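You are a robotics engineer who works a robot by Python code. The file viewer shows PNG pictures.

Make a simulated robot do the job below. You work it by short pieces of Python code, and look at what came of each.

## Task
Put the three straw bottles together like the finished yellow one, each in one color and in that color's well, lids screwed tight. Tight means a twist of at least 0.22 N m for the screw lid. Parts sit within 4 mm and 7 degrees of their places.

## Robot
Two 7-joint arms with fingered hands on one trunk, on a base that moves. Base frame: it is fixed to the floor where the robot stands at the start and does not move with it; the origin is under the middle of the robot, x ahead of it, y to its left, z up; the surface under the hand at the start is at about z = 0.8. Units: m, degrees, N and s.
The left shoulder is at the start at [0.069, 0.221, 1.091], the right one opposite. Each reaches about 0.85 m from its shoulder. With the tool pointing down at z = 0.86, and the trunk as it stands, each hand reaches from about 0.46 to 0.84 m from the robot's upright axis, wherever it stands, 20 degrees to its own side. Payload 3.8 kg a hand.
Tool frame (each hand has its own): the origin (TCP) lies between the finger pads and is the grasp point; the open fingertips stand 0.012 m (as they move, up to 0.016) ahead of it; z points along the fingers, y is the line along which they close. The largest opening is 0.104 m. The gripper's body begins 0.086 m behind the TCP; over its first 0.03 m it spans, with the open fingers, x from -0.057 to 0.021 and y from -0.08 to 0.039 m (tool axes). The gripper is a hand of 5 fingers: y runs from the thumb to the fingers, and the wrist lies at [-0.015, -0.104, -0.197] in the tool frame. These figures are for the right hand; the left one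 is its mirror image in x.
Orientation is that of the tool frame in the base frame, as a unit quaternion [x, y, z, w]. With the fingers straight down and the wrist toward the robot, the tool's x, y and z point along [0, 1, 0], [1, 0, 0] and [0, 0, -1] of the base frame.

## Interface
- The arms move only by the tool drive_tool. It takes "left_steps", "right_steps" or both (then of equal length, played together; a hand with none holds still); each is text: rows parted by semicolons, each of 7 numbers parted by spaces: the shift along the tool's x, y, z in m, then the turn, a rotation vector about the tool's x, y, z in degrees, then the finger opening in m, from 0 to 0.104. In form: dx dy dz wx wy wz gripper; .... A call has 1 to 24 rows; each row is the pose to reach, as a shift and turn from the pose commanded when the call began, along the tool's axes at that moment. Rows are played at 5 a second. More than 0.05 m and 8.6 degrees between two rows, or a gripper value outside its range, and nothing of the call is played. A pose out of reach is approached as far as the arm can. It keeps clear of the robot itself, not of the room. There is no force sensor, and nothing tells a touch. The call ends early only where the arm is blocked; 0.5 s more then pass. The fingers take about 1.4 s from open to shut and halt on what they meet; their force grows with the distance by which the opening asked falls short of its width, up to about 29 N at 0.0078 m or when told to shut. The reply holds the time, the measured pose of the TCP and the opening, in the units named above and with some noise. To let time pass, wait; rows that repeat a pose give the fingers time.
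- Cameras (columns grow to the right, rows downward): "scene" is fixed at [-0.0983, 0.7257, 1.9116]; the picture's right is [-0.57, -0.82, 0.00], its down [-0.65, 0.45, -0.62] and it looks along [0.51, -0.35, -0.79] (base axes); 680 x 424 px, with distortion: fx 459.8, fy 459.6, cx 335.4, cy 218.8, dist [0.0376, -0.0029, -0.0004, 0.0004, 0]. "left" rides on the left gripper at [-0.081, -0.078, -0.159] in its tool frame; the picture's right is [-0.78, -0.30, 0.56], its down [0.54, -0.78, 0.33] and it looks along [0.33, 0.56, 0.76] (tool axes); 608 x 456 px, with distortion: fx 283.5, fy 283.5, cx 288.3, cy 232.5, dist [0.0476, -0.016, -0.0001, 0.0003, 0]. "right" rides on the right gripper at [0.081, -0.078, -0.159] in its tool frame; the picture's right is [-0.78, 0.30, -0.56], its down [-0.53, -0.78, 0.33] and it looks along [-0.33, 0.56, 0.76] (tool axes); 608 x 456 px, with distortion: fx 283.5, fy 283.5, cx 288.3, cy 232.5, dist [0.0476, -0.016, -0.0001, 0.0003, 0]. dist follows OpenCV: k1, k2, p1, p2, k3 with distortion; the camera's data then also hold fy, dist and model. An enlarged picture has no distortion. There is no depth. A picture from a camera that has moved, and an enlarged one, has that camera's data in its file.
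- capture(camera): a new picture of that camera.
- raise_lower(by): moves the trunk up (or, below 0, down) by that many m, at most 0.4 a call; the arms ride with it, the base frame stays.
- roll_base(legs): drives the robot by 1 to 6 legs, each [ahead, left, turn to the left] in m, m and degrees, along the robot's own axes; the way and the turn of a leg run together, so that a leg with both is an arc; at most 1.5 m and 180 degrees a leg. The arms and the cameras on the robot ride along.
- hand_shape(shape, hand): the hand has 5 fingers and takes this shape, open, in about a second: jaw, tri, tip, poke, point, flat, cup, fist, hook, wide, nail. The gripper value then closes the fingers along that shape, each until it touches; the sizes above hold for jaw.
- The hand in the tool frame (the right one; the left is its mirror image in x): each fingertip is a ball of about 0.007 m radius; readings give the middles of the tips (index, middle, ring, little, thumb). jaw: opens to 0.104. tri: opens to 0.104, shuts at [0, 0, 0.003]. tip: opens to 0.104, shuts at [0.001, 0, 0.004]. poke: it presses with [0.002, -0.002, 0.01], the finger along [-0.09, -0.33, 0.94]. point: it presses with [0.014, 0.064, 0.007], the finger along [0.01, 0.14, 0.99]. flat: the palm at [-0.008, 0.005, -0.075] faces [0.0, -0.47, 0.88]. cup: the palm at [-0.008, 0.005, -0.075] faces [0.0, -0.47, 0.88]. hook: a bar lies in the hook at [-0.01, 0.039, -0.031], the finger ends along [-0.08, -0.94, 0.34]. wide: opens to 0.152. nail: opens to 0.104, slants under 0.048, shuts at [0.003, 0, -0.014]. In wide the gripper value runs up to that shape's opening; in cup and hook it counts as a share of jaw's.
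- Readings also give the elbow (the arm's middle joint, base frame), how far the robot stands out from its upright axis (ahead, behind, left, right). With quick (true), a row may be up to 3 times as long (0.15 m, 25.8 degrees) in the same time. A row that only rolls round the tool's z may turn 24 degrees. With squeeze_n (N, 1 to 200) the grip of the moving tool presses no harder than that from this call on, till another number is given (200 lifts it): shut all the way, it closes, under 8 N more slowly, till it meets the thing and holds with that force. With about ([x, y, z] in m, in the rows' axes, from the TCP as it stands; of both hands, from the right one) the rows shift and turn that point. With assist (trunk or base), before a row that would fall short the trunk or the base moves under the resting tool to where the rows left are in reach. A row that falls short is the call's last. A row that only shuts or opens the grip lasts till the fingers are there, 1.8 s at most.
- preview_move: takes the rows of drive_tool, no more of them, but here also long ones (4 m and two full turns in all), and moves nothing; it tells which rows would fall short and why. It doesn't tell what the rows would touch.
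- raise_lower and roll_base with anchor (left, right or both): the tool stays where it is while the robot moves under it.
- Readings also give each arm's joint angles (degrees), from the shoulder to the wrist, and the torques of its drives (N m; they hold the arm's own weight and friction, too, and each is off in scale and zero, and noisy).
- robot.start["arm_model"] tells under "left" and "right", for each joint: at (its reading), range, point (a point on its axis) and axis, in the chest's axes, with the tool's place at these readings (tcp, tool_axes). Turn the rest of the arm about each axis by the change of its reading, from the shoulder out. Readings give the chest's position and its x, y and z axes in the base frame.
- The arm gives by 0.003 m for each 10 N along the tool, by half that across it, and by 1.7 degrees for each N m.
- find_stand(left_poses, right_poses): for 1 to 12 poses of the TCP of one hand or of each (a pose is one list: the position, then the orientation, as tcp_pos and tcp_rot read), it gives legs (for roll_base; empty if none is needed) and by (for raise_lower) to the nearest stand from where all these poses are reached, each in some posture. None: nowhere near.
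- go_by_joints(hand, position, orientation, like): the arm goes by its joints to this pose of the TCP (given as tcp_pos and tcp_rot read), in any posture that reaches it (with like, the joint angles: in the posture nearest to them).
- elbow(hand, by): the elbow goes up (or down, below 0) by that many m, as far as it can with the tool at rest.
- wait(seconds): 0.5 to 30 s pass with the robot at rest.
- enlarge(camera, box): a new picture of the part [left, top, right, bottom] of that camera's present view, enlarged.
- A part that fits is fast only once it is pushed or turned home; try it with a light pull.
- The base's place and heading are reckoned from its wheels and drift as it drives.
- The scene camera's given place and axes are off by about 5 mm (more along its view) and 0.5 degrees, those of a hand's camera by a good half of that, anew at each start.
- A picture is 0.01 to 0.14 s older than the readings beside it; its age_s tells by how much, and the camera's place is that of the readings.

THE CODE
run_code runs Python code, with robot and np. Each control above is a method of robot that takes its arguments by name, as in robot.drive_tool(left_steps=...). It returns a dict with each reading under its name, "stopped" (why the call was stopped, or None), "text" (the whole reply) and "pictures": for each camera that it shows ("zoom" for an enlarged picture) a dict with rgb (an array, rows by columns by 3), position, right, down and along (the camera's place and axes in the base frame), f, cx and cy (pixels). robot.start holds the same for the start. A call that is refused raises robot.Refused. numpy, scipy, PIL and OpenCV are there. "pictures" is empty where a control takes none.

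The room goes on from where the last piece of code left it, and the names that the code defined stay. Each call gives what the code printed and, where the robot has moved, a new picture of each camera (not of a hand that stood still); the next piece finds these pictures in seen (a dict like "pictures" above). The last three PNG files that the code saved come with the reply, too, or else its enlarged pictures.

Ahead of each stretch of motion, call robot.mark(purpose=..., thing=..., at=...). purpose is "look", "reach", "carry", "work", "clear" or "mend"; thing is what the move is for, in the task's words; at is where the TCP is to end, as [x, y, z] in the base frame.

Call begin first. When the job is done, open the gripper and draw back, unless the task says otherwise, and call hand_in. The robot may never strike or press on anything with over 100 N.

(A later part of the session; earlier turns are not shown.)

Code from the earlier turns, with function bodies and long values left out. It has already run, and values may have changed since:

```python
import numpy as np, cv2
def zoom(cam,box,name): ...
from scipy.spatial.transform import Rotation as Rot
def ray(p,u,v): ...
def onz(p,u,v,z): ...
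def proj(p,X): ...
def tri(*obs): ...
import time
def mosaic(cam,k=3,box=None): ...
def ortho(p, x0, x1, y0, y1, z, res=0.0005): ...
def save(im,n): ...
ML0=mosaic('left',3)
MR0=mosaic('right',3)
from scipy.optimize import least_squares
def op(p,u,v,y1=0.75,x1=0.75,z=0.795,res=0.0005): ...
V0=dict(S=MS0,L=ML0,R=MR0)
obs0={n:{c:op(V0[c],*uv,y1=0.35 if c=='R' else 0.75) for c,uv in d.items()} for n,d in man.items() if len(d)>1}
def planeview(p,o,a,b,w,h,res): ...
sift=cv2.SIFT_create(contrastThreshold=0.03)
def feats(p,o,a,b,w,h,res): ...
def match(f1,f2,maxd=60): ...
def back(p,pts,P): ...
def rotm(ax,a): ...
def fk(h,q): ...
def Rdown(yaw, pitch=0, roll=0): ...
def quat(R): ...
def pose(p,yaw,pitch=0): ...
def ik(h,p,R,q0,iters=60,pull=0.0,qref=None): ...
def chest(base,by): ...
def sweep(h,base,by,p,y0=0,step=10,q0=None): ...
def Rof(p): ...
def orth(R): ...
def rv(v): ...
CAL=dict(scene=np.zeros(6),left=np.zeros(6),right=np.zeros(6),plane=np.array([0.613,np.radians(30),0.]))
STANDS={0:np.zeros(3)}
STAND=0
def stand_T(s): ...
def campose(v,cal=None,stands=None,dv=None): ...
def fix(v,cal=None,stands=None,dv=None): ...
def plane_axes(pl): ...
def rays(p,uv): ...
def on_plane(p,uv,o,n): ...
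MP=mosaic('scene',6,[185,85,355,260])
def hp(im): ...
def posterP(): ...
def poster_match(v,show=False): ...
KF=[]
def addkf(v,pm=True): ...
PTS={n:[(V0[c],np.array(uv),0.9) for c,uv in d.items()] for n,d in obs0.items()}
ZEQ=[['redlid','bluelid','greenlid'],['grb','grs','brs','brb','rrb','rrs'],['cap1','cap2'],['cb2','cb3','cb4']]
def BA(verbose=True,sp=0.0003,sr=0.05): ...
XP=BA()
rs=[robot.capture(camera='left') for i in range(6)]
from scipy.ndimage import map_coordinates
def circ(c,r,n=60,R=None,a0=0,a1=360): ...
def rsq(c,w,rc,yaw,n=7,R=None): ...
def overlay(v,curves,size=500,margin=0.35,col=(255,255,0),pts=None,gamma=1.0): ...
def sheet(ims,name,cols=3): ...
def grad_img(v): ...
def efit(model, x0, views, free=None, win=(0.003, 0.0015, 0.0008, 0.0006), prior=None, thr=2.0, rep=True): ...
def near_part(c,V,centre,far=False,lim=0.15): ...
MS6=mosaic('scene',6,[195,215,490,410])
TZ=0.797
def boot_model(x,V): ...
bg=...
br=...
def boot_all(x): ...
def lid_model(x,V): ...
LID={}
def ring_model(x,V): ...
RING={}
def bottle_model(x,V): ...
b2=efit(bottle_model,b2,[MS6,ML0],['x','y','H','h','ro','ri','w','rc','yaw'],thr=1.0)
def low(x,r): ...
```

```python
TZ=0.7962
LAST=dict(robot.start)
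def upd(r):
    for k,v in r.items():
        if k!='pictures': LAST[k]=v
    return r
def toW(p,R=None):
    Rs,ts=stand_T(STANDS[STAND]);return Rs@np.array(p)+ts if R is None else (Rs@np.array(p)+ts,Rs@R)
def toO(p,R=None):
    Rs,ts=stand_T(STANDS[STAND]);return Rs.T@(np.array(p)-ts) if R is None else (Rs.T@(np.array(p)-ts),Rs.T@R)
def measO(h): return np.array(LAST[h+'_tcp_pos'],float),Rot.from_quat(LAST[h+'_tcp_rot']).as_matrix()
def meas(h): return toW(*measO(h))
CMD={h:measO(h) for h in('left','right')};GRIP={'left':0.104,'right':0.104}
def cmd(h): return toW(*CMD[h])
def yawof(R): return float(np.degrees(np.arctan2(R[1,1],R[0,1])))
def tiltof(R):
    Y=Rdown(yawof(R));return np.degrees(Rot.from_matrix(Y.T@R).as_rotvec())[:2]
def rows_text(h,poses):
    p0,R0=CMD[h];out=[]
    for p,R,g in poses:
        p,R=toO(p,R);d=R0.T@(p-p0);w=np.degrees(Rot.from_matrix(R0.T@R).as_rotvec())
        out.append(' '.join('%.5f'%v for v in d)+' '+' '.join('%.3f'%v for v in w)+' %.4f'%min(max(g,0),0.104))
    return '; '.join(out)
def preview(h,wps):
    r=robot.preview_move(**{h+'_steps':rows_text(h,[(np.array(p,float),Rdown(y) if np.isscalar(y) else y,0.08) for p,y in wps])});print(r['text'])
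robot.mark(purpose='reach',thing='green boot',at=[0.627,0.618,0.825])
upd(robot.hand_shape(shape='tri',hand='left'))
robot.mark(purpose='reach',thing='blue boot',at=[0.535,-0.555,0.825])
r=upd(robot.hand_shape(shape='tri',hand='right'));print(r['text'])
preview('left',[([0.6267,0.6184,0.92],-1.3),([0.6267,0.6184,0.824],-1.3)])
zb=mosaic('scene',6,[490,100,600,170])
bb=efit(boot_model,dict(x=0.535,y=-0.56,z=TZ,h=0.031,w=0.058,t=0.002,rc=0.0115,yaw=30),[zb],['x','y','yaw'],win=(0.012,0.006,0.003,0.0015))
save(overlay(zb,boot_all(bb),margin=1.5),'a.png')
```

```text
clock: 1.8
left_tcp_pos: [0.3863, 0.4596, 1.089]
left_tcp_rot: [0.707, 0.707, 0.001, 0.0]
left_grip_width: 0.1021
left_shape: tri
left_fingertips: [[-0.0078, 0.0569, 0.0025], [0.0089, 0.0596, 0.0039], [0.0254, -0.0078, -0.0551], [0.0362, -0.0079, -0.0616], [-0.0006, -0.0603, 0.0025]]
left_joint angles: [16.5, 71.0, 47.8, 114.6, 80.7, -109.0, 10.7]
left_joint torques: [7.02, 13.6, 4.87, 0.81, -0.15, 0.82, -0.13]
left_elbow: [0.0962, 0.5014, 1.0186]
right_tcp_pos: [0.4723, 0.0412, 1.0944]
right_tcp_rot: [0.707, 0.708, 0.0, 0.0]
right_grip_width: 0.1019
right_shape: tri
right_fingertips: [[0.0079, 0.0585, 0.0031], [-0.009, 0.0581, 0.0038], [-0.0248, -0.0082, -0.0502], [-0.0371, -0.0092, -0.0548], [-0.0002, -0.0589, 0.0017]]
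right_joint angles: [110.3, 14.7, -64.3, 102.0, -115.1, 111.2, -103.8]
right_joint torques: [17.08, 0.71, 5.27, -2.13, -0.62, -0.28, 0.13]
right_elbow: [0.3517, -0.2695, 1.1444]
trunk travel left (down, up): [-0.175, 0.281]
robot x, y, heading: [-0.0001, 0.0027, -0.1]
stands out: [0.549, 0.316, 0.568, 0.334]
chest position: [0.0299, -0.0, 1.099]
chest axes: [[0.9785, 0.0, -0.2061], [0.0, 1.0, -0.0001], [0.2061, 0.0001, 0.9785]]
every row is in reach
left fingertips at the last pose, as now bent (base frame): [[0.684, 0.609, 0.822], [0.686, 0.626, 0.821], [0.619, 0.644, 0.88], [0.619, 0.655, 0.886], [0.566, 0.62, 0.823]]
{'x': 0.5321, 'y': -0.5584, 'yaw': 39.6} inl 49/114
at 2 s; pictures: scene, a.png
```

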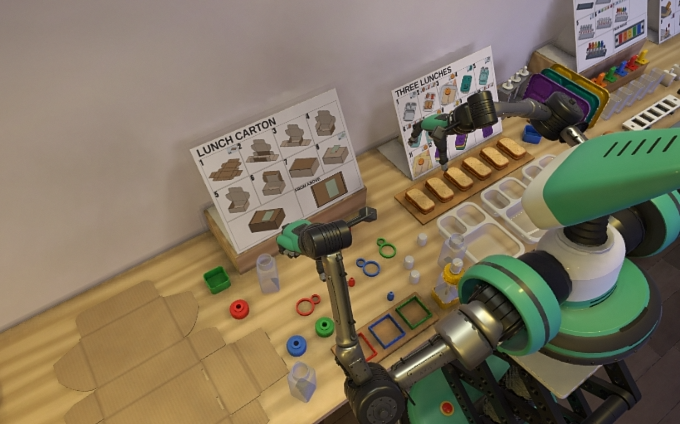

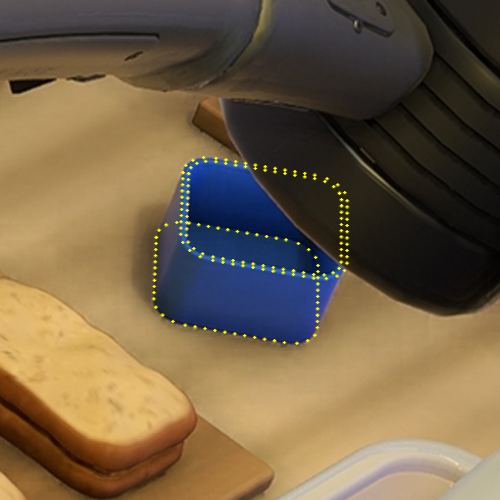

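```python
from scipy.spatial.transform import Slerp
from scipy.ndimage import gaussian_filter1d
YAW={'left':0.,'right':0.}
def plan(h,wps,N=None,blend=1.0,acc=3):
    # wps: dict(p=,yaw=,tilt=(tx,ty),g=,v=,w=); yaw is unwrapped; v,w = m and deg per row
    p0,R0=cmd(h);y0=yawof(R0);y0+=360*round((YAW[h]-y0)/360)
    S=[np.r_[p0,y0,tiltof(R0),GRIP[h]]];T=[0.]
    for w in wps:
        s=S[-1].copy()
        if 'p' in w: s[:3]=w['p']
        if 'd' in w: s[:3]+=w['d']
        if 'yaw' in w: s[3]=w['yaw']
        if 'tilt' in w: s[4:6]=w['tilt']
        if 'g' in w: s[6]=w['g']
        d=s-S[-1]
        T.append(T[-1]+max(np.linalg.norm(d[:3])/w.get('v',0.042),np.linalg.norm(d[3:6])/w.get('w',7.8),abs(d[6])/0.015,0.05));S.append(s)
    S=np.array(S);T=np.array(T);k=20
    L=int(np.ceil(T[-1]*k))+1;t=np.arange(L)/k
    D=np.stack([np.interp(t,T,S[:,i]) for i in range(7)],1);D[-1]=S[-1]
    m=max(1,int(2*blend*k));D=np.vstack([np.repeat(D[:1],m,0),D,np.repeat(D[-1:],m,0)])
    ker=np.ones(m+1)/(m+1);D=np.stack([np.convolve(D[:,i],ker,'valid') for i in range(7)],1)
    n=max(1,int(np.ceil((len(D)-1)/k-0.01)));n=max(n,N or 0)
    idx=np.linspace(0,len(D)-1,n+1)[1:]
    return np.stack([np.interp(idx,np.arange(len(D)),D[:,i]) for i in range(7)],1)
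def Rs_(s): return Rdown(s[3])@rv(np.radians([s[4],s[5],0]))
def status(h):
    p,R=meas(h);pc,Rc=cmd(h)
    print(h,'p',p.round(4),'yaw %.1f'%yawof(R),'tilt',tiltof(R).round(1),'err mm',((p-pc)*1e3).round(1),'g',LAST[h+'_grip_width'],'\n   q',LAST[h+'_joint angles'],'tq',LAST[h+'_joint torques'],'elbow',LAST[h+'_elbow'])
def play(rows,quiet=False,**kw):
    n=len(next(iter(rows.values())));k=int(np.ceil(n/24));b=np.linspace(0,n,k+1).round().astype(int)
    for a,e in zip(b[:-1],b[1:]):
        args={h+'_steps':rows_text(h,[(s[:3],Rs_(s),s[6]) for s in D[a:e]]) for h,D in rows.items()}
        r=upd(robot.drive_tool(**args,**kw))
        for h,D in rows.items():
            CMD[h]=toO(D[e-1][:3],Rs_(D[e-1]));GRIP[h]=D[e-1][6];YAW[h]=D[e-1][3]
        short=any(np.linalg.norm(meas(h)[0]-cmd(h)[0])>0.008 for h in rows)
        if r['stopped'] or short or 'short' in r['text']:
            print('STOP',r['stopped'],r['text']);
            for h in rows: status(h)
            raise RuntimeError('stopped')
    if not quiet:
        for h in rows: status(h)
    return r
def move(left=None,right=None,blend=1.0,quiet=False,**kw):
    W={h:w for h,w in(('left',left),('right',right)) if w is not None}
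    N=max(len(plan(h,w,blend=blend)) for h,w in W.items())
    return play({h:plan(h,w,N,blend) for h,w in W.items()},quiet,**kw)
def sync(h):
    CMD[h]=measO(h);y=yawof(cmd(h)[1]);YAW[h]=y+360*round((YAW[h]-y)/360)
def grip(h,g,sq=None,n=1,quiet=False):
    p,R=cmd(h);kw={} if sq is None else dict(squeeze_n=sq)
    r=upd(robot.drive_tool(**{h+'_steps':'; '.join(['0 0 0 0 0 0 %.4f'%g]*n)},**kw));GRIP[h]=g
    if not quiet: status(h);print('   tips',LAST[h+'_fingertips'],r['stopped'])
def chestnow(): return toW(np.array(LAST['chest position']),orth(np.array(LAST['chest axes']).T))
def sim(h,D,q=None,every=3,pull=0.05):
    cp,cr=chestnow();q=np.array(LAST[h+'_joint angles'] if q is None else q,float)
    for i,s in enumerate(D):
        q,e,m,pts=ik(h,cr.T@(s[:3]-cp),cr.T@Rs_(s),q,30,pull)
        if i%every==0 or i==len(D)-1 or e>2e-3: print(i,s[:4].round(3),q.round().astype(int),'err %.4f margin %.0f'%(e,m),'elbow',(cp+cr@pts[3]).round(2))
    return q
cp,cr=chestnow()
tg=np.array([0.47,-0.47,1.05]);q,e,m,pts=ik('right',cr.T@(tg-cp),cr.T@Rdown(-50),[50,50,0,90,40,-80,0],150,0.1);print(q,e,m,cp+cr@pts[3])
q0=np.array(LAST['right_joint angles'])
for t in np.linspace(0,1,9):
    p,R,pts,_=fk('right',q0+(q-q0)*t);print((cp+cr@p).round(2),(cr@R)[:,2].round(2),(cp+cr@pts[3]).round(2),(cp+cr@pts[5]).round(2))
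qR=q
D=plan('left',[dict(p=[0.60,0.625,1.0],yaw=-1.3),dict(p=[0.6267,0.6184,0.90],g=0.085),dict(p=[0.6267,0.6184,0.825])]);sim('left',D)
preview('right',[([0.47,-0.47,1.05],-50),([0.532,-0.558,0.825],-50)])
```

```text
[  84.8946   84.8946  -45.2843  111.1384   61.9313 -103.9282   64.4701] 0.00019835190503444627 11.071806835539562 [ 0.1197 -0.5101  1.0972]
[0.47 0.04 1.09] [-0.  0. -1.] [ 0.35 -0.27  1.15] [0.37 0.03 1.29]
[0.44 0.1  1.12] [-0.3   0.6  -0.74] [ 0.34 -0.31  1.13] [ 0.4  -0.03  1.29]
[0.43 0.12 1.21] [-0.38  0.92 -0.04] [ 0.33 -0.36  1.12] [ 0.43 -0.09  1.28]
[0.48 0.06 1.33] [-0.04  0.76  0.65] [ 0.31 -0.39  1.1 ] [ 0.44 -0.15  1.28]
[ 0.57 -0.06  1.39] [0.52 0.23 0.82] [ 0.28 -0.43  1.09] [ 0.45 -0.21  1.27]
[ 0.64 -0.22  1.36] [ 0.88 -0.29  0.38] [ 0.24 -0.46  1.09] [ 0.45 -0.26  1.26]
[ 0.65 -0.36  1.26] [ 0.81 -0.49 -0.32] [ 0.2  -0.48  1.09] [ 0.43 -0.32  1.25]
[ 0.59 -0.44  1.13] [ 0.43 -0.33 -0.84] [ 0.16 -0.5   1.09] [ 0.42 -0.36  1.25]
[ 0.47 -0.47  1.05] [ 0.  0. -1.] [ 0.12 -0.51  1.1 ] [ 0.39 -0.4   1.25]
0 [ 0.393  0.465  1.086 -0.043] [  -8   76   66  114   86 -100   11] err 0.0000 margin 15 elbow [0.06 0.51 1.04]
3 [ 0.472  0.526  1.053 -0.524] [-13  85  55  94  88 -83   0] err 0.0000 margin 32 elbow [0.08 0.51 1.08]
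6 [ 0.561  0.595  1.016 -1.06 ] [-26 108  41  61 113 -63 -19] err 0.0000 margin 39 elbow [0.15 0.49 1.16]
9 [ 0.617  0.621  0.937 -1.3  ] [-54 123  41  34 143 -55 -39] err 0.0002 margin 12 elbow [0.24 0.45 1.14]
12 [ 0.627  0.618  0.834 -1.3  ] [-66 127  38  28 161 -47 -48] err 0.0415 margin 0 elbow [0.26 0.44 1.11]
13 [ 0.627  0.618  0.825 -1.3  ] [-66 127  38  28 161 -46 -49] err 0.0540 margin 0 elbow [0.26 0.44 1.11]
every row is in reach
right fingertips at the last pose, as now bent (base frame): [[0.575, -0.598, 0.822], [0.563, -0.61, 0.821], [0.508, -0.569, 0.875], [0.499, -0.575, 0.88], [0.494, -0.513, 0.823]]
at 2 s; pictures: scene
```

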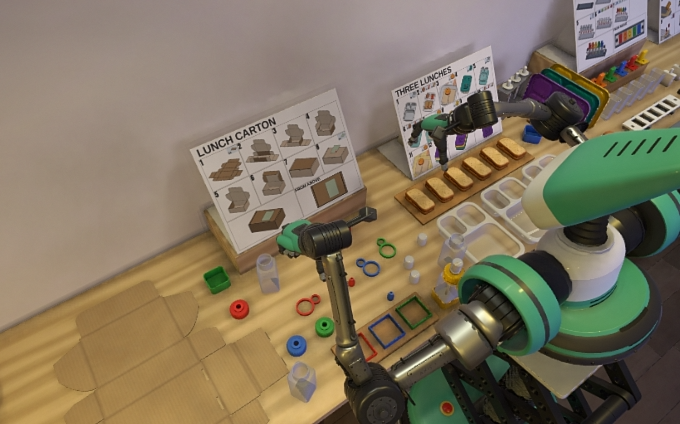

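```python
tg=np.array([0.45,-0.47,1.03]);q,e,m,pts=ik('right',cr.T@(tg-cp),cr.T@Rdown(-50),[60,70,-20,100,50,-90,40],150,0.02);print(q,e,m,cp+cr@pts[3])
robot.mark(purpose='reach',thing='blue boot',at=[0.532,-0.558,0.825])
try:
    r=upd(robot.go_by_joints(hand='right',position=tg.tolist(),orientation=quat(Rdown(-50)),like=[float(a) for a in q]));print(r['text']);sync('right')
except robot.Refused as ex: print('refused',ex)
```

```text
[ 42.7931  98.3614 -11.0219 116.7107  70.1568 -93.1755  70.0116] 1.0733207947945115e-05 21.82452875898683 [ 0.0747 -0.5109  1.1376]
clock: 6.7
left_tcp_pos: [0.3853, 0.459, 1.0903]
left_tcp_rot: [0.707, 0.707, 0.001, 0.0]
left_grip_width: 0.1021
left_shape: tri
left_fingertips: [[-0.0078, 0.0569, 0.0025], [0.0089, 0.0596, 0.0039], [0.0252, -0.0066, -0.0553], [0.0355, -0.0082, -0.0615], [-0.0006, -0.0603, 0.0025]]
left_joint angles: [16.7, 71.1, 47.9, 114.6, 80.8, -109.1, 10.7]
left_joint torques: [6.52, 12.73, 4.64, 0.68, -0.21, 0.86, -0.1]
left_elbow: [0.0924, 0.5035, 1.0186]
right_tcp_pos: [0.4484, -0.4693, 1.0307]
right_tcp_rot: [0.94, 0.341, 0.002, 0.0]
right_grip_width: 0.1019
right_shape: tri
right_fingertips: [[0.0079, 0.0585, 0.0031], [-0.009, 0.0581, 0.0038], [-0.0251, -0.0072, -0.0555], [-0.0364, -0.0081, -0.0619], [-0.0006, -0.0605, 0.0022]]
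right_joint angles: [44.3, 98.0, -12.1, 116.8, 70.0, -93.5, 70.0]
right_joint torques: [8.72, 9.83, 6.09, -3.12, -0.65, 0.08, 0.13]
right_elbow: [0.0735, -0.5124, 1.1348]
trunk travel left (down, up): [-0.175, 0.281]
robot x, y, heading: [-0.0002, 0.0027, -0.1]
stands out: [0.504, 0.316, 0.568, 0.58]
chest position: [0.0301, -0.0, 1.099]
chest axes: [[0.9785, 0.0, -0.2063], [0.0, 1.0, 0.0], [0.2063, 0.0, 0.9785]]
at 7 s; pictures: scene, right
```

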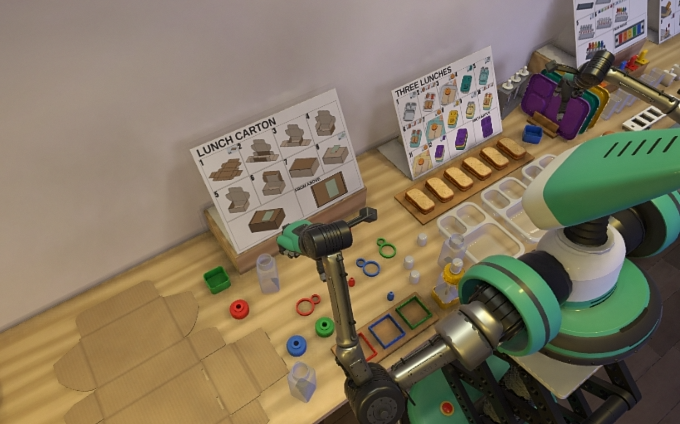

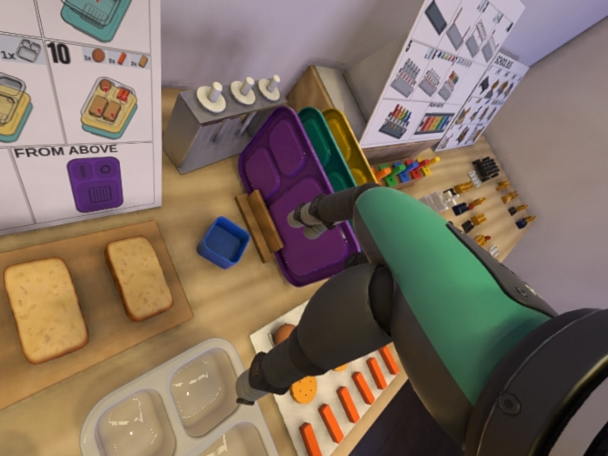

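```python
MR1=mosaic('right',3,[0,0,390,330]);MR1['stand']=0
MS1=mosaic('scene',6,[430,50,610,180])
MR1b=mosaic('right',6,[160,70,300,180])
save(MR1,'a.png');save(MS1,'b.png');save(MR1b,'c.png')
print(MR1['rgb'].shape,MS1['rgb'].shape,MR1b['rgb'].shape)
```

```text
(981, 1161, 3) (779, 1077, 3) (655, 837, 3)
at 7 s; pictures: a.png, b.png, c.png
```

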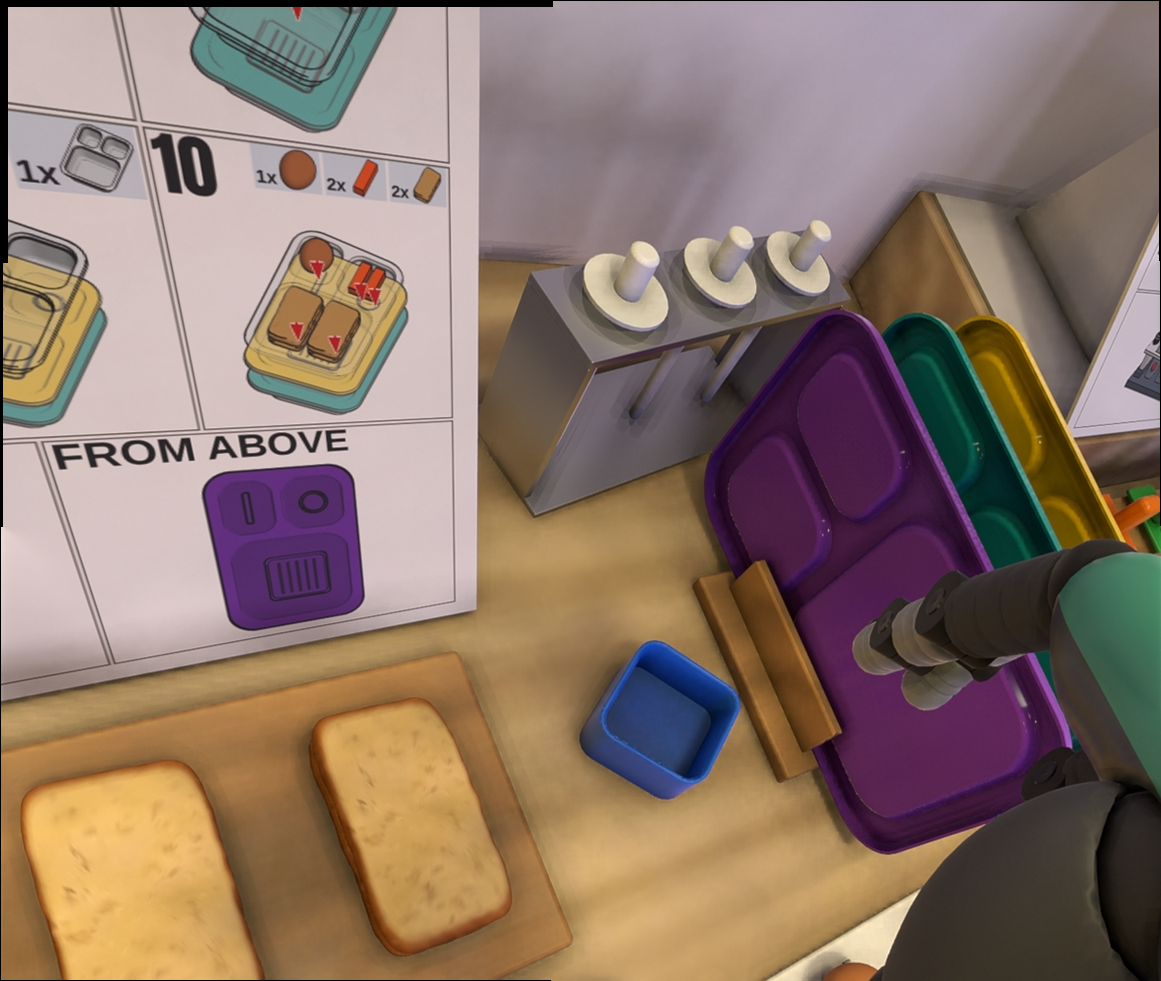

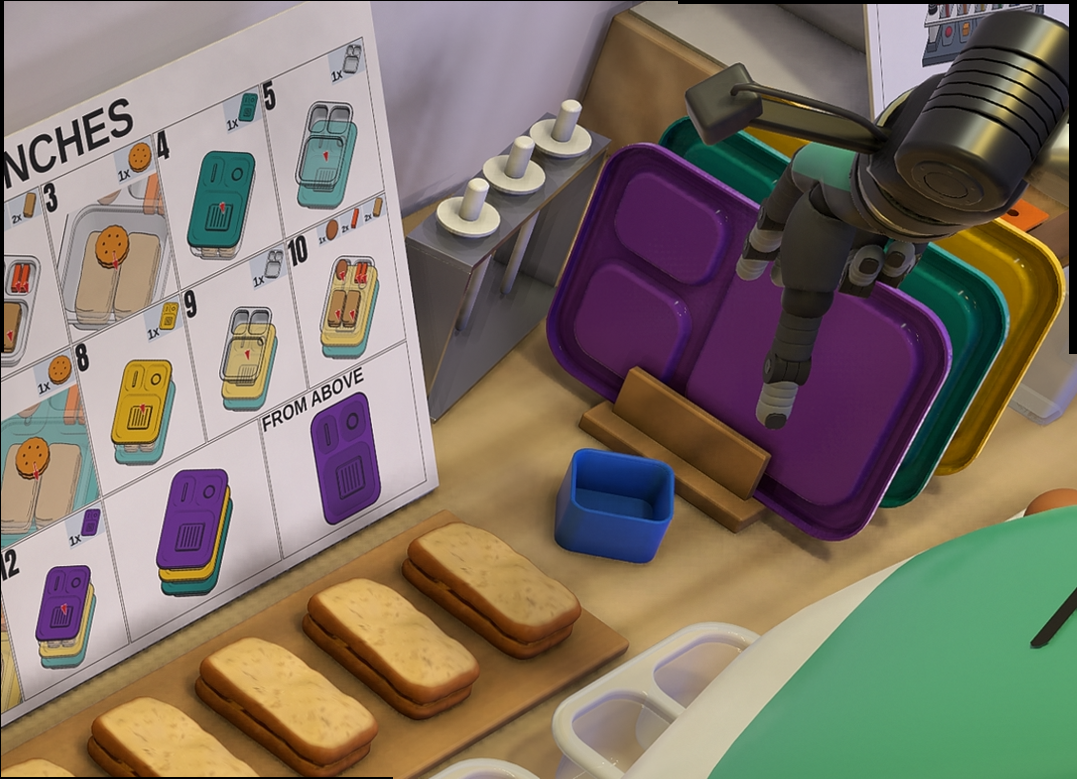

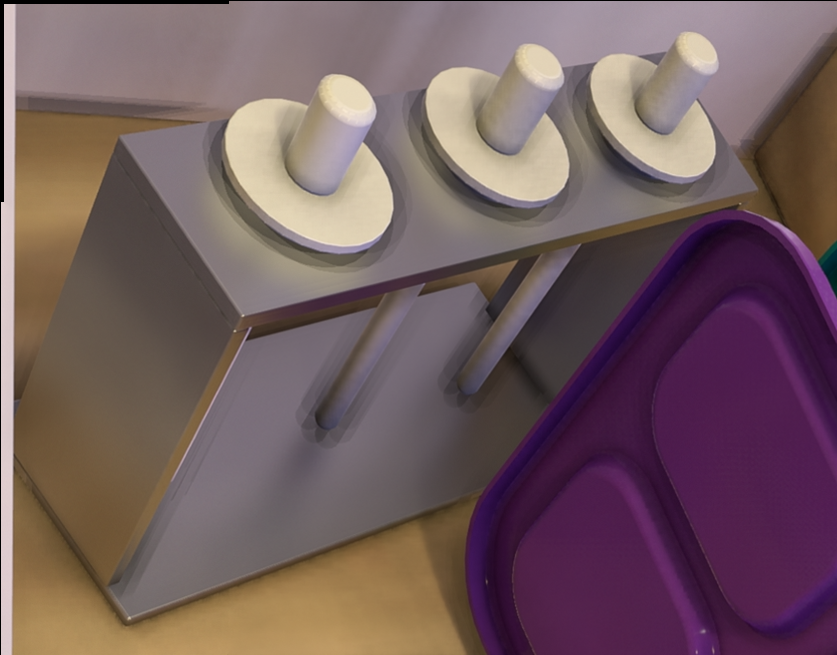

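```python
MP2=mosaic('scene',6,[385,40,510,185])
CAL['plane2']=np.array([0.612+0.091*np.tan(np.radians(30)),np.radians(30),0.])
POST=[dict(key='plane',y=0.35,T=MP,top=0.32,mask=(70,600,75,870)),dict(key='plane2',y=-0.285,T=MP2,top=0.215,mask=(70,610,75,885))]
def plane_axes(pl,y=0.35):
    Rz=rv([0,0,pl[2]]);a=Rz@[0,-1.,0];b=Rz@[np.sin(pl[1]),0,np.cos(pl[1])];return np.array([pl[0],y,0.888]),a,b
def poster_match(v,k=0,show=False):
    Q=POST[k];o,a,b=plane_axes(CAL[Q['key']],Q['y']);P=(o-(0.23 if k==0 else 0.24)*a+Q['top']*b,a,-b,960,680,0.0005)
    T=fix(Q['T']);V=fix(v)
    if (o-V['position'])@V['along']<0.05: return None
    it,_=planeview(T,*P);iv,uv=planeview(V,*P)
    h,w=v['rgb'].shape[:2]
    valid=((uv[...,0]>0)&(uv[...,0]<w)&(uv[...,1]>0)&(uv[...,1]<h)&(iv.sum(2)>10)).astype(np.uint8)
    if valid.mean()<0.03: return None
    gt,gv=hp(it),hp(iv)
    k1,d1=sift.detectAndCompute(gt,None);k2,d2=sift.detectAndCompute(gv,cv2.erode(valid,np.ones((15,15))))
    if show: save(np.hstack([gt,gv]),'m.png')
    if d2 is None or len(k2)<10: return None
    p1=np.array([q.pt for q in k1]);p2=np.array([q.pt for q in k2])
    m=cv2.BFMatcher().knnMatch(d1,d2,k=2)
    g=np.array([(a.queryIdx,a.trainIdx) for a,b in m if a.distance<0.8*b.distance and np.linalg.norm(p1[a.queryIdx]-p2[a.trainIdx])<100])
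    if len(g)<10: return None
    H,inl=cv2.findHomography(p1[g[:,0]],p2[g[:,1]],cv2.RANSAC,2.0)
    if H is None or inl.sum()<10: return None
    gw=cv2.warpPerspective(gv,H,(P[3],P[4]),flags=cv2.INTER_LINEAR|cv2.WARP_INVERSE_MAP);vw=cv2.warpPerspective(valid,H,(P[3],P[4]),flags=cv2.INTER_NEAREST|cv2.WARP_INVERSE_MAP)
    mask=np.zeros_like(gt);a0,a1,b0,b1=Q['mask'];mask[a0:a1,b0:b1]=1;mask&=cv2.erode(vw,np.ones((41,41)))
    c=cv2.goodFeaturesToTrack(gt,400,0.02,16,mask=mask,blockSize=11)
    if c is None: return None
    c2,ok,err=cv2.calcOpticalFlowPyrLK(gt,gw,c,c.copy(),winSize=(29,29),maxLevel=1,flags=cv2.OPTFLOW_USE_INITIAL_FLOW,criteria=(3,40,0.005))
    c=c[:,0];c2=c2[:,0]
    ncc=np.array([np.corrcoef(cv2.getRectSubPix(gt,(29,29),tuple(map(float,a))).ravel(),cv2.getRectSubPix(gw,(29,29),tuple(map(float,b))).ravel())[0,1] for a,b in zip(c,c2)])
    kk=(ok.ravel()>0)&(ncc>0.85)&(np.linalg.norm(c2-c,axis=1)<3)
    if kk.sum()<8: return None
    c,c2=c[kk],cv2.perspectiveTransform(c2[kk][None].astype(float),H)[0]
    return back(T,c,P),back(V,c2,P)
def addkf(v):
    v.setdefault('stand',STAND);v['pm']=[poster_match(v,k) for k in(0,1)]
    if not any(v is k for k in KF): KF.append(v)
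    return [0 if m is None else len(m[0]) for m in v['pm']]
SP,SR=0.0006,0.07
def BA(verbose=1):
    names=list(PTS);sids=[s for s in STANDS if s!=0]
    X0=np.array([tri(*[(fix(v),*uv) for v,uv,s in PTS[n]])[0] for n in names])
    x0=np.r_[CAL['scene'],CAL['left'],CAL['right'],CAL['plane'],CAL['plane2'],np.ravel([STANDS[s] for s in sids]),np.ravel([v.get('dv',np.zeros(6)) for v in KF]),X0.ravel()]
    def unpack(x):
        cal=dict(scene=x[:6],left=x[6:12],right=x[12:18],plane=x[18:21],plane2=x[21:24]);i=24
        S={0:np.zeros(3)}
        for s in sids: S[s]=x[i:i+3];i+=3
        dv=x[i:i+6*len(KF)].reshape(-1,6);i+=6*len(KF)
        return cal,S,dv,x[i:].reshape(-1,3)
    def res(x,rep=False):
        cal,S,dv,X=unpack(x);r=[]
        r+=[cal['scene']/np.r_[0.004,0.004,0.008,[np.radians(0.4)]*3]]+[cal[h]/np.r_[[0.002]*3,[np.radians(0.25)]*3] for h in('left','right')]
        r+=[(dv/np.r_[[SP]*3,[np.radians(SR)]*3]).ravel(),[cal['plane'][2]/0.02,(cal['plane'][1]-np.radians(30))/0.001,(cal['plane'][2]-cal['plane2'][2])/0.005]]+[S[s]/[0.05,0.05,0.05] for s in sids]
        fx={id(v):fix(v,cal,S,d) for v,d in zip(KF,dv)}
        for k,Q in enumerate(POST):
            o,a,b=plane_axes(cal[Q['key']],Q['y']);n=np.cross(a,b);T=fix(Q['T'],cal,S)
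            for i,v in enumerate(KF):
                m=v['pm'][k]
                if m is None: continue
                e=(proj(fx[id(v)],on_plane(T,m[0],o,n))-m[1])*850/v['f']
                if rep: print('kf',i,v['cam'],'st',v['stand'],'post',k,len(e),'rms',np.sqrt((e**2).mean()).round(2),'dv',(dv[i][:3]*1e3).round(2),np.degrees(dv[i][3:]).round(2))
                r.append(e.ravel()/0.3*min(1,np.sqrt(40/len(e))))
        for nme,x3 in zip(names,X):
            es=[]
            for v,uv,s in PTS[nme]:
                if id(v) not in fx: fx[id(v)]=fix(v,cal,S)
                e=proj(fx[id(v)],x3)[0]-uv;r.append(e/s);es.append(round(float(np.linalg.norm(e)),1))
            if rep and (verbose>1 or max(es)>2): print(nme,x3,es)
        for g in ZEQ:
            z=X[[names.index(k) for k in g],2];r.append((z-z.mean())/0.0001)
        return np.concatenate([np.ravel(a) for a in r])
    sol=least_squares(res,x0,x_scale=0.001,loss='soft_l1',f_scale=2.5,max_nfev=15)
    cal,S,dv,X=unpack(sol.x);CAL.update(cal);STANDS.update(S)
    for v,d in zip(KF,dv): v['dv']=d
    sd=np.sqrt(np.diag(np.linalg.inv(sol.jac.T@sol.jac)))
    if verbose: res(sol.x,True)
    for i,k in enumerate(('scene','left','right')): print(k,(cal[k][:3]*1e3).round(1),np.degrees(cal[k][3:]).round(2),'sd',(sd[6*i:6*i+3]*1e3).round(1),np.degrees(sd[6*i+3:6*i+6]).round(2))
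    print('planes',cal['plane'][0].round(4),np.degrees(cal['plane'][1:]),cal['plane2'][0].round(4),np.degrees(cal['plane2'][1:]),{s:(S[s][:2].round(4),float(np.degrees(S[s][2]).round(2))) for s in sids})
    return dict(zip(names,X))
print(addkf(ML0),addkf(MR0),addkf(MR1));poster_match(MR1,1,True)
m2={'p2c':((439,486),(476,609)),'p2f':((425,481),(454,601)),'rk1':((472,267),(595,364)),'rk2':((405,233),(530,272)),'rk3':((611,139),(851,300)),'rk4':((435,423),(535,515)),
'st1':((478,184),(644,252)),'st2':((524,142),(740,236)),'st3':((572,105),(820,229)),'sb1':((461,329),(635,413)),'sb2':((507,291),(708,398)),'ts1':((580,418),(694,580)),'ts2':((739,525),(783,780)),'bb2':((629,644),(572,941))}
for n,(a,b) in m2.items(): PTS[n]=[(MS1,np.array(a,float),1.5),(MR1,np.array(b,float),1.5)]
ZEQ.append(['st1','st2','st3']);ZEQ.append(['rk1','rk2','rk3'])
XP=BA()
for n in m2: print(n,XP[n])
print('lip',tri((fix(MS1),635,367),(fix(MR1),764,561)),tri((fix(MS1),770,455),(fix(MR1),843,733)))
print('tray top',tri((fix(MS1),640,143),(fix(MR1),843,310)), 'tray corner',tri((fix(MS1),548,330),(fix(MR1),705,480)))
```

```text
[94, 0] [30, 24] [0, 42]
kf 0 left st 0 post 0 94 rms 0.12 dv [ 0.13  0.05 -0.13] [-0.01  0.02  0.01]
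kf 1 right st 0 post 0 30 rms 0.22 dv [-0.8   0.05 -0.1 ] [0.04 0.02 0.05]
kf 1 right st 0 post 1 24 rms 0.23 dv [-0.8   0.05 -0.1 ] [0.04 0.02 0.05]
kf 2 right st 0 post 1 42 rms 0.25 dv [ 1.36 -2.   -0.69] [-0.02 -0.01 -0.03]
pc [0.6151 0.1251 0.8916] [2.0, 3.0, 0.3]
p2c [ 0.6063 -0.4922  0.8064] [2.2, 6.8]
p2f [ 0.6101 -0.4824  0.8122] [2.4, 6.9]
rk1 [ 0.6601 -0.5365  0.9131] [4.2, 3.4]
rk2 [ 0.7019 -0.5247  0.9141] [3.0, 5.1]
rk3 [ 0.6938 -0.694   0.9152] [2.8, 3.2]
rk4 [ 0.6506 -0.5383  0.8024] [2.2, 5.7]
st1 [ 0.687  -0.5572  0.9457] [3.8, 3.0]
st2 [ 0.6987 -0.6089  0.946 ] [2.2, 2.0]
st3 [ 0.7059 -0.6576  0.9463] [2.5, 3.5]
sb1 [ 0.7009 -0.6141  0.808 ] [2.6, 4.9]
sb2 [ 0.7092 -0.6662  0.8085] [2.2, 3.3]
ts1 [ 0.5974 -0.604   0.8111] [2.0, 4.9]
ts2 [ 0.4799 -0.6068  0.8093] [1.3, 6.0]
bb2 [ 0.4509 -0.477   0.8081] [1.9, 9.1]
scene [ 0.6 -1.4  3.1] [0.11 0.1  0.28] sd [2.1 1.7 3.1] [0.06 0.09 0.1 ]
left [-0.8  0.5 -1.4] [-0.24  0.25 -0.09] sd [1.5 1.4 1.6] [0.12 0.1  0.11]
right [-0.4 -1.   3.5] [0.15 0.06 0.12] sd [1.3 1.4 1.6] [0.09 0.09 0.11]
planes 0.6135 [29.9487  0.0429] 0.6602 [30.025  -0.0311] {}
p2c [ 0.6063 -0.4922  0.8064]
p2f [ 0.6101 -0.4824  0.8122]
rk1 [ 0.6601 -0.5365  0.9131]
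rk2 [ 0.7019 -0.5247  0.9141]
rk3 [ 0.6938 -0.694   0.9152]
rk4 [ 0.6506 -0.5383  0.8024]
st1 [ 0.687  -0.5572  0.9457]
st2 [ 0.6987 -0.6089  0.946 ]
st3 [ 0.7059 -0.6576  0.9463]
sb1 [ 0.7009 -0.6141  0.808 ]
sb2 [ 0.7092 -0.6662  0.8085]
ts1 [ 0.5974 -0.604   0.8111]
ts2 [ 0.4799 -0.6068  0.8093]
bb2 [ 0.4509 -0.477   0.8081]
lip (array([ 0.5925, -0.6337,  0.8382]), [0.00011372149407342797, 0.0001137214940735672]) (array([ 0.4921, -0.6327,  0.8404]), [0.0006564489649202417, 0.0006564489649202778])
tray top (array([ 0.6165, -0.5837,  1.0012]), [0.0005642401371953434, 0.0005642401371954043]) tray corner (array([ 0.6464, -0.6218,  0.8352]), [0.0020919012109581222, 0.002091901210958083])
at 7 s; pictures: m.png
```

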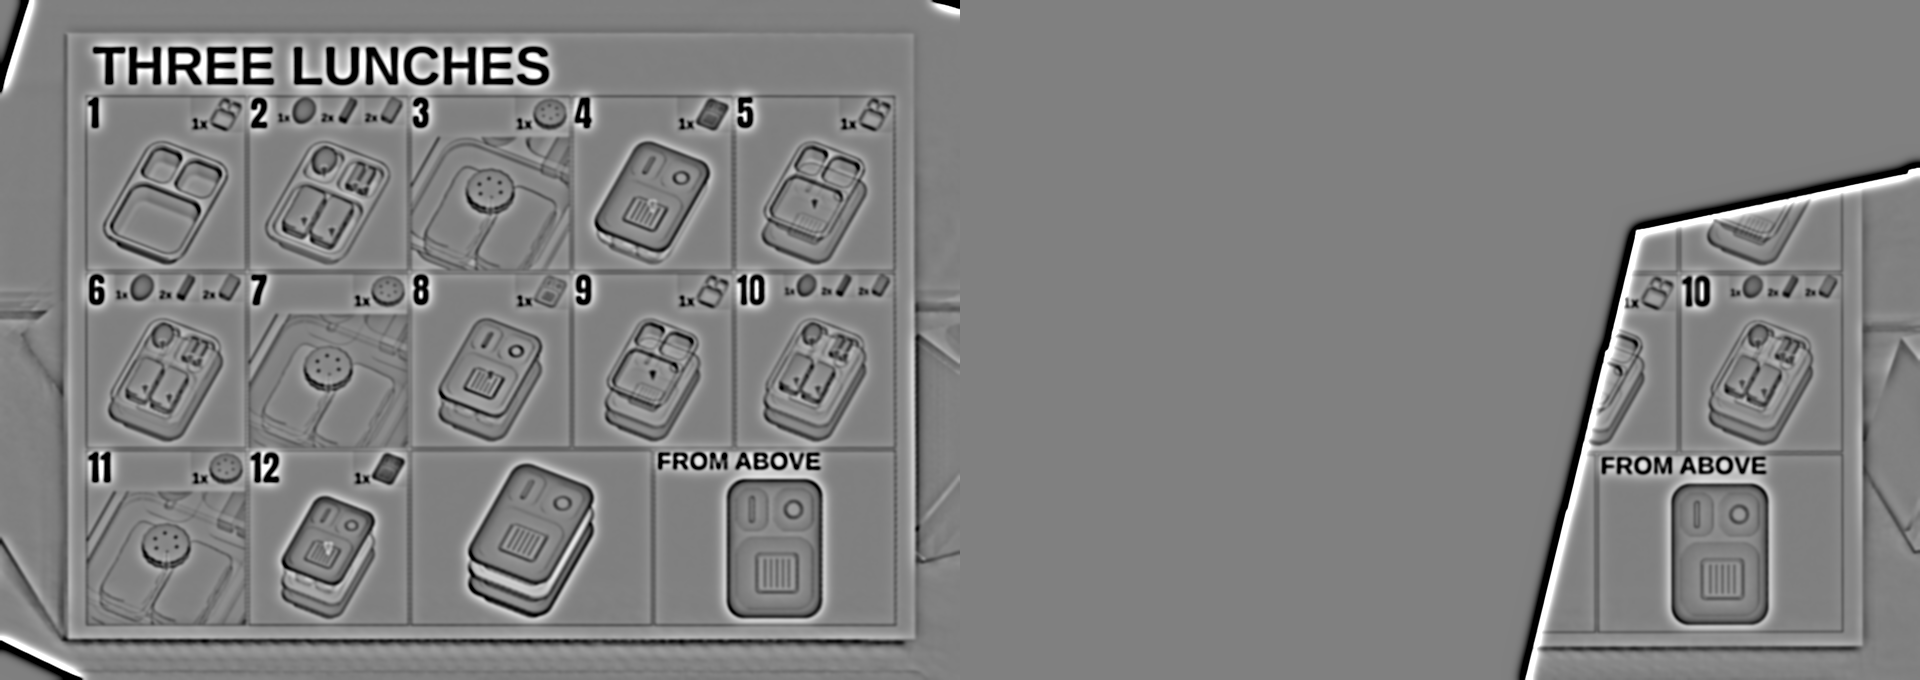

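```python
XP=BA()
def crop(v,uv,r=25,size=250,marks=()):
    k=size/(2*r);M=np.array([[k,0,size/2-k*uv[0]],[0,k,size/2-k*uv[1]]]);im=cv2.warpAffine(v['rgb'],M,(size,size),flags=cv2.INTER_CUBIC)
    cv2.drawMarker(im,(size//2,size//2),(255,0,0),cv2.MARKER_CROSS,14,1)
    for m in marks: cv2.drawMarker(im,tuple(((np.array(m)-uv)*k+size/2).astype(int).tolist()),(0,255,0),cv2.MARKER_TILTED_CROSS,12,1)
    return im
ims=[]
for n in('p2c','p2f','rk4','ts1','bb2','st1'):
    for v,uv,s in PTS[n]: ims.append(crop(v,uv,marks=proj(fix(v),XP[n])))
sheet(ims,'a.png',4)
```

```text
kf 0 left st 0 post 0 94 rms 0.1 dv [-0.07  0.05  0.15] [-0.01  0.02  0.01]
kf 1 right st 0 post 0 30 rms 0.14 dv [-0.05  0.03 -0.31] [ 0.02 -0.03  0.1 ]
kf 1 right st 0 post 1 24 rms 0.22 dv [-0.05  0.03 -0.31] [ 0.02 -0.03  0.1 ]
kf 2 right st 0 post 1 42 rms 0.16 dv [ 0.09 -0.06  0.18] [ 0.01  0.03 -0.1 ]
pc [0.6135 0.1263 0.8932] [2.9, 0.8, 0.3]
rk2 [ 0.7038 -0.5258  0.9107] [2.4, 1.2]
sb1 [ 0.7023 -0.6148  0.8057] [2.1, 1.8]
scene [-0.1 -0.6  7.6] [0.17 0.16 0.32] sd [2.  1.7 2.7] [0.06 0.08 0.1 ]
left [-1.1  0.3 -1.6] [-0.21  0.28 -0.05] sd [1.5 1.4 1.5] [0.11 0.1  0.11]
right [-1.2 -0.4  1.2] [0.11 0.03 0.17] sd [1.3 1.3 1.4] [0.09 0.09 0.11]
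planes 0.6096 [30.0011 -0.0082] 0.655 [30.2054 -0.1318] {}
at 7 s; pictures: a.png
```

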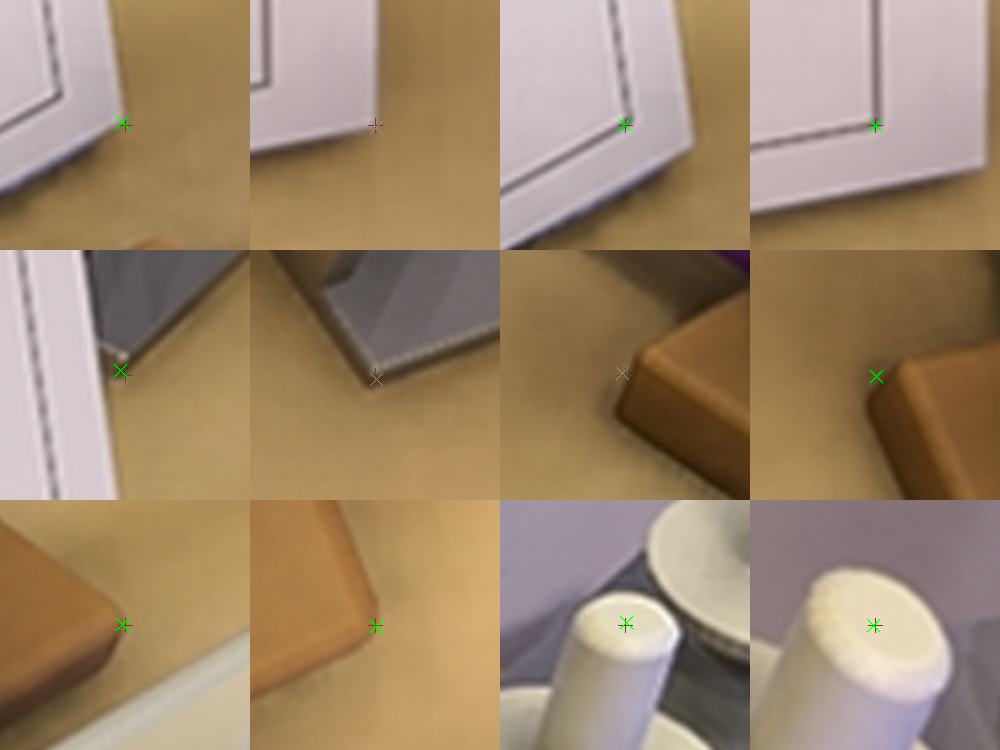

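```python
class Sol: pass
def gn(res,x0,it=8,c=2.5,eps=1e-6):
    x=np.array(x0,float)
    for i in range(it):
        r=res(x);J=np.stack([(res(x+eps*e)-r)/eps for e in np.eye(len(x))],1)
        for k in range(6):
            rr=r if k==0 else r+J@dx
            w=1/np.sqrt(1+(rr/c)**2) if (i or k) else np.ones(len(r))
            A=J.T@(J*w[:,None]);dx=-np.linalg.solve(A,J.T@(w*r))
        x+=dx
        if np.abs(dx).max()<2e-5: break
    s=Sol();s.x=x;s.jac=J*np.sqrt(w)[:,None];s.fun=res(x);return s
import inspect
_ls=least_squares
def BA(verbose=1,_B=BA):
    global least_squares
    least_squares=lambda res,x0,**k: gn(res,x0)
    try: return _B(verbose)
    finally: least_squares=_ls
for n in('pc','rk2','ts1','ts2','bb2'): PTS.pop(n)
ZEQ[-1]=['rk1','rk3']
t=time.time();XP=BA();print(time.time()-t)
print({k:XP[k] for k in('cb2','rrb','redlid','b2','p2c','rk4','st1','st2','st3','sb1','rk1')})
def boot_model2(x,V):
    c=np.array([x['x'],x['y'],x['z']]);top=c+[0,0,x['h']]
    o=[rsq(top,x['w'],x['rc'],x['yaw']),rsq(top,x['w']-2*x['t'],x['rc']-x['t'],x['yaw'])]
    b=rsq(c,x['w'],x['rc'],x['yaw'])
    return o+[b if V is None else near_part(b,V,c)]
bb=efit(boot_model2,bb,[MS1,MR1],['x','y','z','h','yaw','w'],win=(0.005,0.003,0.0015,0.0008))
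bg=efit(boot_model2,bg,[MS6,ML0],['x','y','z','h','yaw','w'],win=(0.005,0.003,0.0015,0.0008))
br=efit(boot_model2,br,[MR0,ML0],['x','y','z','h','yaw','w'],win=(0.005,0.003,0.0015,0.0008))
sheet([overlay(MS1,boot_all(bb)),overlay(MR1,boot_all(bb))],'a.png')
```

```text
kf 0 left st 0 post 0 94 rms 0.1 dv [-0.07  0.04  0.15] [-0.01  0.02  0.01]
kf 1 right st 0 post 0 30 rms 0.14 dv [-0.05  0.04 -0.31] [ 0.02 -0.04  0.09]
kf 1 right st 0 post 1 24 rms 0.22 dv [-0.05  0.04 -0.31] [ 0.02 -0.04  0.09]
kf 2 right st 0 post 1 42 rms 0.16 dv [ 0.09 -0.06  0.18] [ 0.01  0.02 -0.1 ]
sb1 [ 0.7023 -0.6146  0.8058] [2.2, 1.8]
scene [-0.1 -0.7  7.6] [0.17 0.16 0.31] sd [2.  1.7 2.7] [0.06 0.08 0.1 ]
left [-1.1  0.3 -1.6] [-0.22  0.28 -0.06] sd [1.5 1.3 1.5] [0.11 0.1  0.11]
right [-1.2 -0.4  1.2] [0.11 0.02 0.17] sd [1.3 1.3 1.4] [0.09 0.09 0.11]
planes 0.6096 [30.0029 -0.0055] 0.655 [30.2141 -0.1301] {}
2.2004244327545166
{'cb2': array([0.3008, 0.5836, 0.8011]), 'rrb': array([0.4251, 0.4607, 0.805 ]), 'redlid': array([0.516 , 0.607 , 0.8237]), 'b2': array([0.5377, 0.5028, 0.9267]), 'p2c': array([ 0.6071, -0.4916,  0.805 ]), 'rk4': array([ 0.6515, -0.5381,  0.8007]), 'st1': array([ 0.6878, -0.5571,  0.9431]), 'st2': array([ 0.7005, -0.6103,  0.9431]), 'st3': array([ 0.7095, -0.6621,  0.9431]), 'sb1': array([ 0.7023, -0.6146,  0.8058]), 'rk1': array([ 0.6614, -0.537 ,  0.9093])}
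{'x': 0.5291, 'y': -0.5499, 'z': 0.8011, 'h': 0.0306, 'yaw': 39.1, 'w': 0.0575} inl 221/278
{'x': 0.6249, 'y': 0.6167, 'z': 0.8004, 'h': 0.0305, 'yaw': -1.4, 'w': 0.0576} inl 237/278
{'x': 0.5516, 'y': 0.255, 'z': 0.8006, 'h': 0.0303, 'yaw': 47.7, 'w': 0.0576} inl 230/278
at 7 s; pictures: a.png
```

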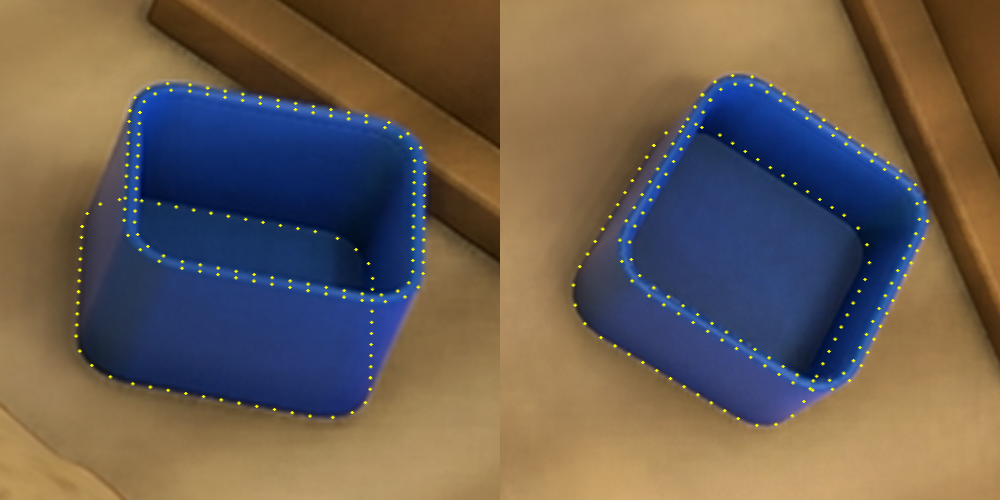

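```python
TZ=0.8004
sync('left');YAW['right']=-50;sync('right')
robot.mark(purpose='reach',thing='green boot and blue boot',at=[bg['x'],bg['y'],0.828])
move(left=[dict(p=[0.595,0.615,0.99],yaw=-1.4,tilt=(0,0),g=0.09),dict(p=[bg['x'],bg['y'],0.93],g=0.082),dict(p=[bg['x'],bg['y'],0.885],v=0.03)],
     right=[dict(p=[bb['x'],bb['y']+0.003,0.93],yaw=-50.9,tilt=(0,0),g=0.082),dict(p=[bb['x'],bb['y'],0.885],v=0.03)])
print(LAST['left_fingertips'],LAST['right_fingertips'],LAST['chest position'])
```

```text
left p [0.6256 0.6172 0.8827] yaw -1.1 tilt [ 0.2 -0.2] err mm [ 0.7  0.5 -2.3] g 0.0873 
   q [-64.0, 125.7, 43.5, 29.5, 149.1, -51.3, -42.3] tq [19.55, 3.96, 3.63, -3.89, 0.17, 0.62, -0.04] elbow [0.2553, 0.4465, 1.1124]
right p [ 0.531  -0.5502  0.8822] yaw -50.5 tilt [ 0.2 -0.4] err mm [ 1.9 -0.3 -2.8] g 0.0838 
   q [37.3, 75.6, -17.1, 94.9, 45.9, -80.9, 59.2] tq [12.42, 12.69, 6.13, 0.7, -0.53, 0.26, 0.18] elbow [0.1294, -0.5028, 1.03]
[[-0.0083, 0.0474, 0.0062], [0.0086, 0.0482, 0.004], [0.0252, -0.0066, -0.0553], [0.0355, -0.0082, -0.0615], [-0.0006, -0.0486, 0.0024]] [[0.0088, 0.0482, 0.0045], [-0.01, 0.0485, 0.0045], [-0.0251, -0.0072, -0.0555], [-0.0364, -0.0081, -0.0619], [0.0001, -0.0491, 0.0028]] [0.0295, 0.0001, 1.099]
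at 9 s; pictures: scene, right, left
```

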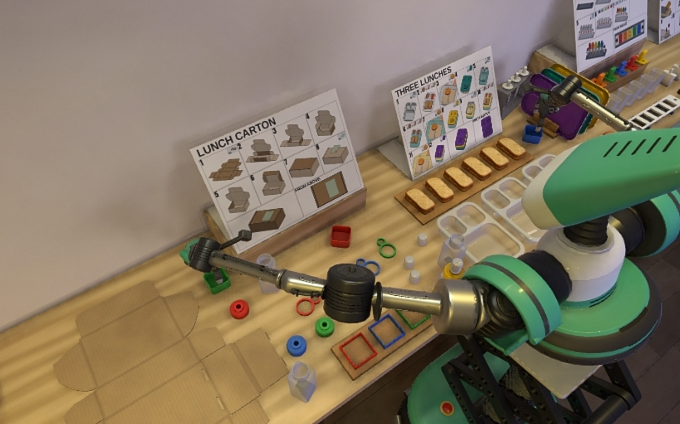

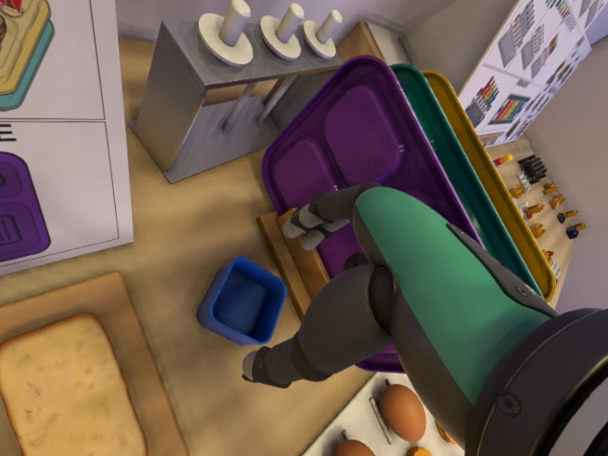

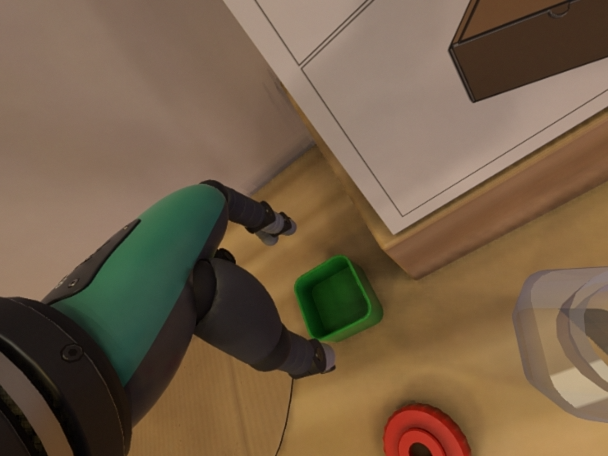

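```python
ML2=mosaic('left',3,[200,0,608,456]);MR2=mosaic('right',3,[0,0,400,400]);MS2=mosaic('scene',6,[270,215,490,410])
print(addkf(ML2),addkf(MR2))
a=efit(boot_model2,bg,[ML2],['x','y','z','yaw'],win=(0.004,0.002,0.001,0.0006))
b=efit(boot_model2,bb,[MR2],['x','y','z','yaw'],win=(0.004,0.002,0.001,0.0006))
a=efit(boot_model2,dict(bg,z=TZ),[ML2],['x','y','yaw','w'],win=(0.004,0.002,0.001,0.0006))
b=efit(boot_model2,dict(bb,z=TZ),[MR2],['x','y','yaw','w'],win=(0.004,0.002,0.001,0.0006))
def tipcurves(h):
    p,R=meas(h);return [np.array([p+R@np.array(t)]*2) for t in np.array(LAST[h+'_fingertips'])[[0,1,4]]]
sheet([overlay(ML2,boot_all(a)+tipcurves('left'),700),overlay(MR2,boot_all(b)+tipcurves('right'),700)],'a.png')
save(ortho(fix(MS2),0.17,0.60,0.0,0.64,0.805,0.0005),'b.png')
```

```text
[0, 0] [0, 0]
{'x': 0.624, 'y': 0.6148, 'z': 0.8068, 'yaw': -1.6} inl 74/139
{'x': 0.5308, 'y': -0.549, 'z': 0.8065, 'yaw': 38.9} inl 61/139
{'x': 0.6253, 'y': 0.6162, 'yaw': -1.6, 'w': 0.0575} inl 113/139
{'x': 0.5301, 'y': -0.5523, 'yaw': 39.1, 'w': 0.0591} inl 65/139
at 9 s; pictures: a.png, b.png
```

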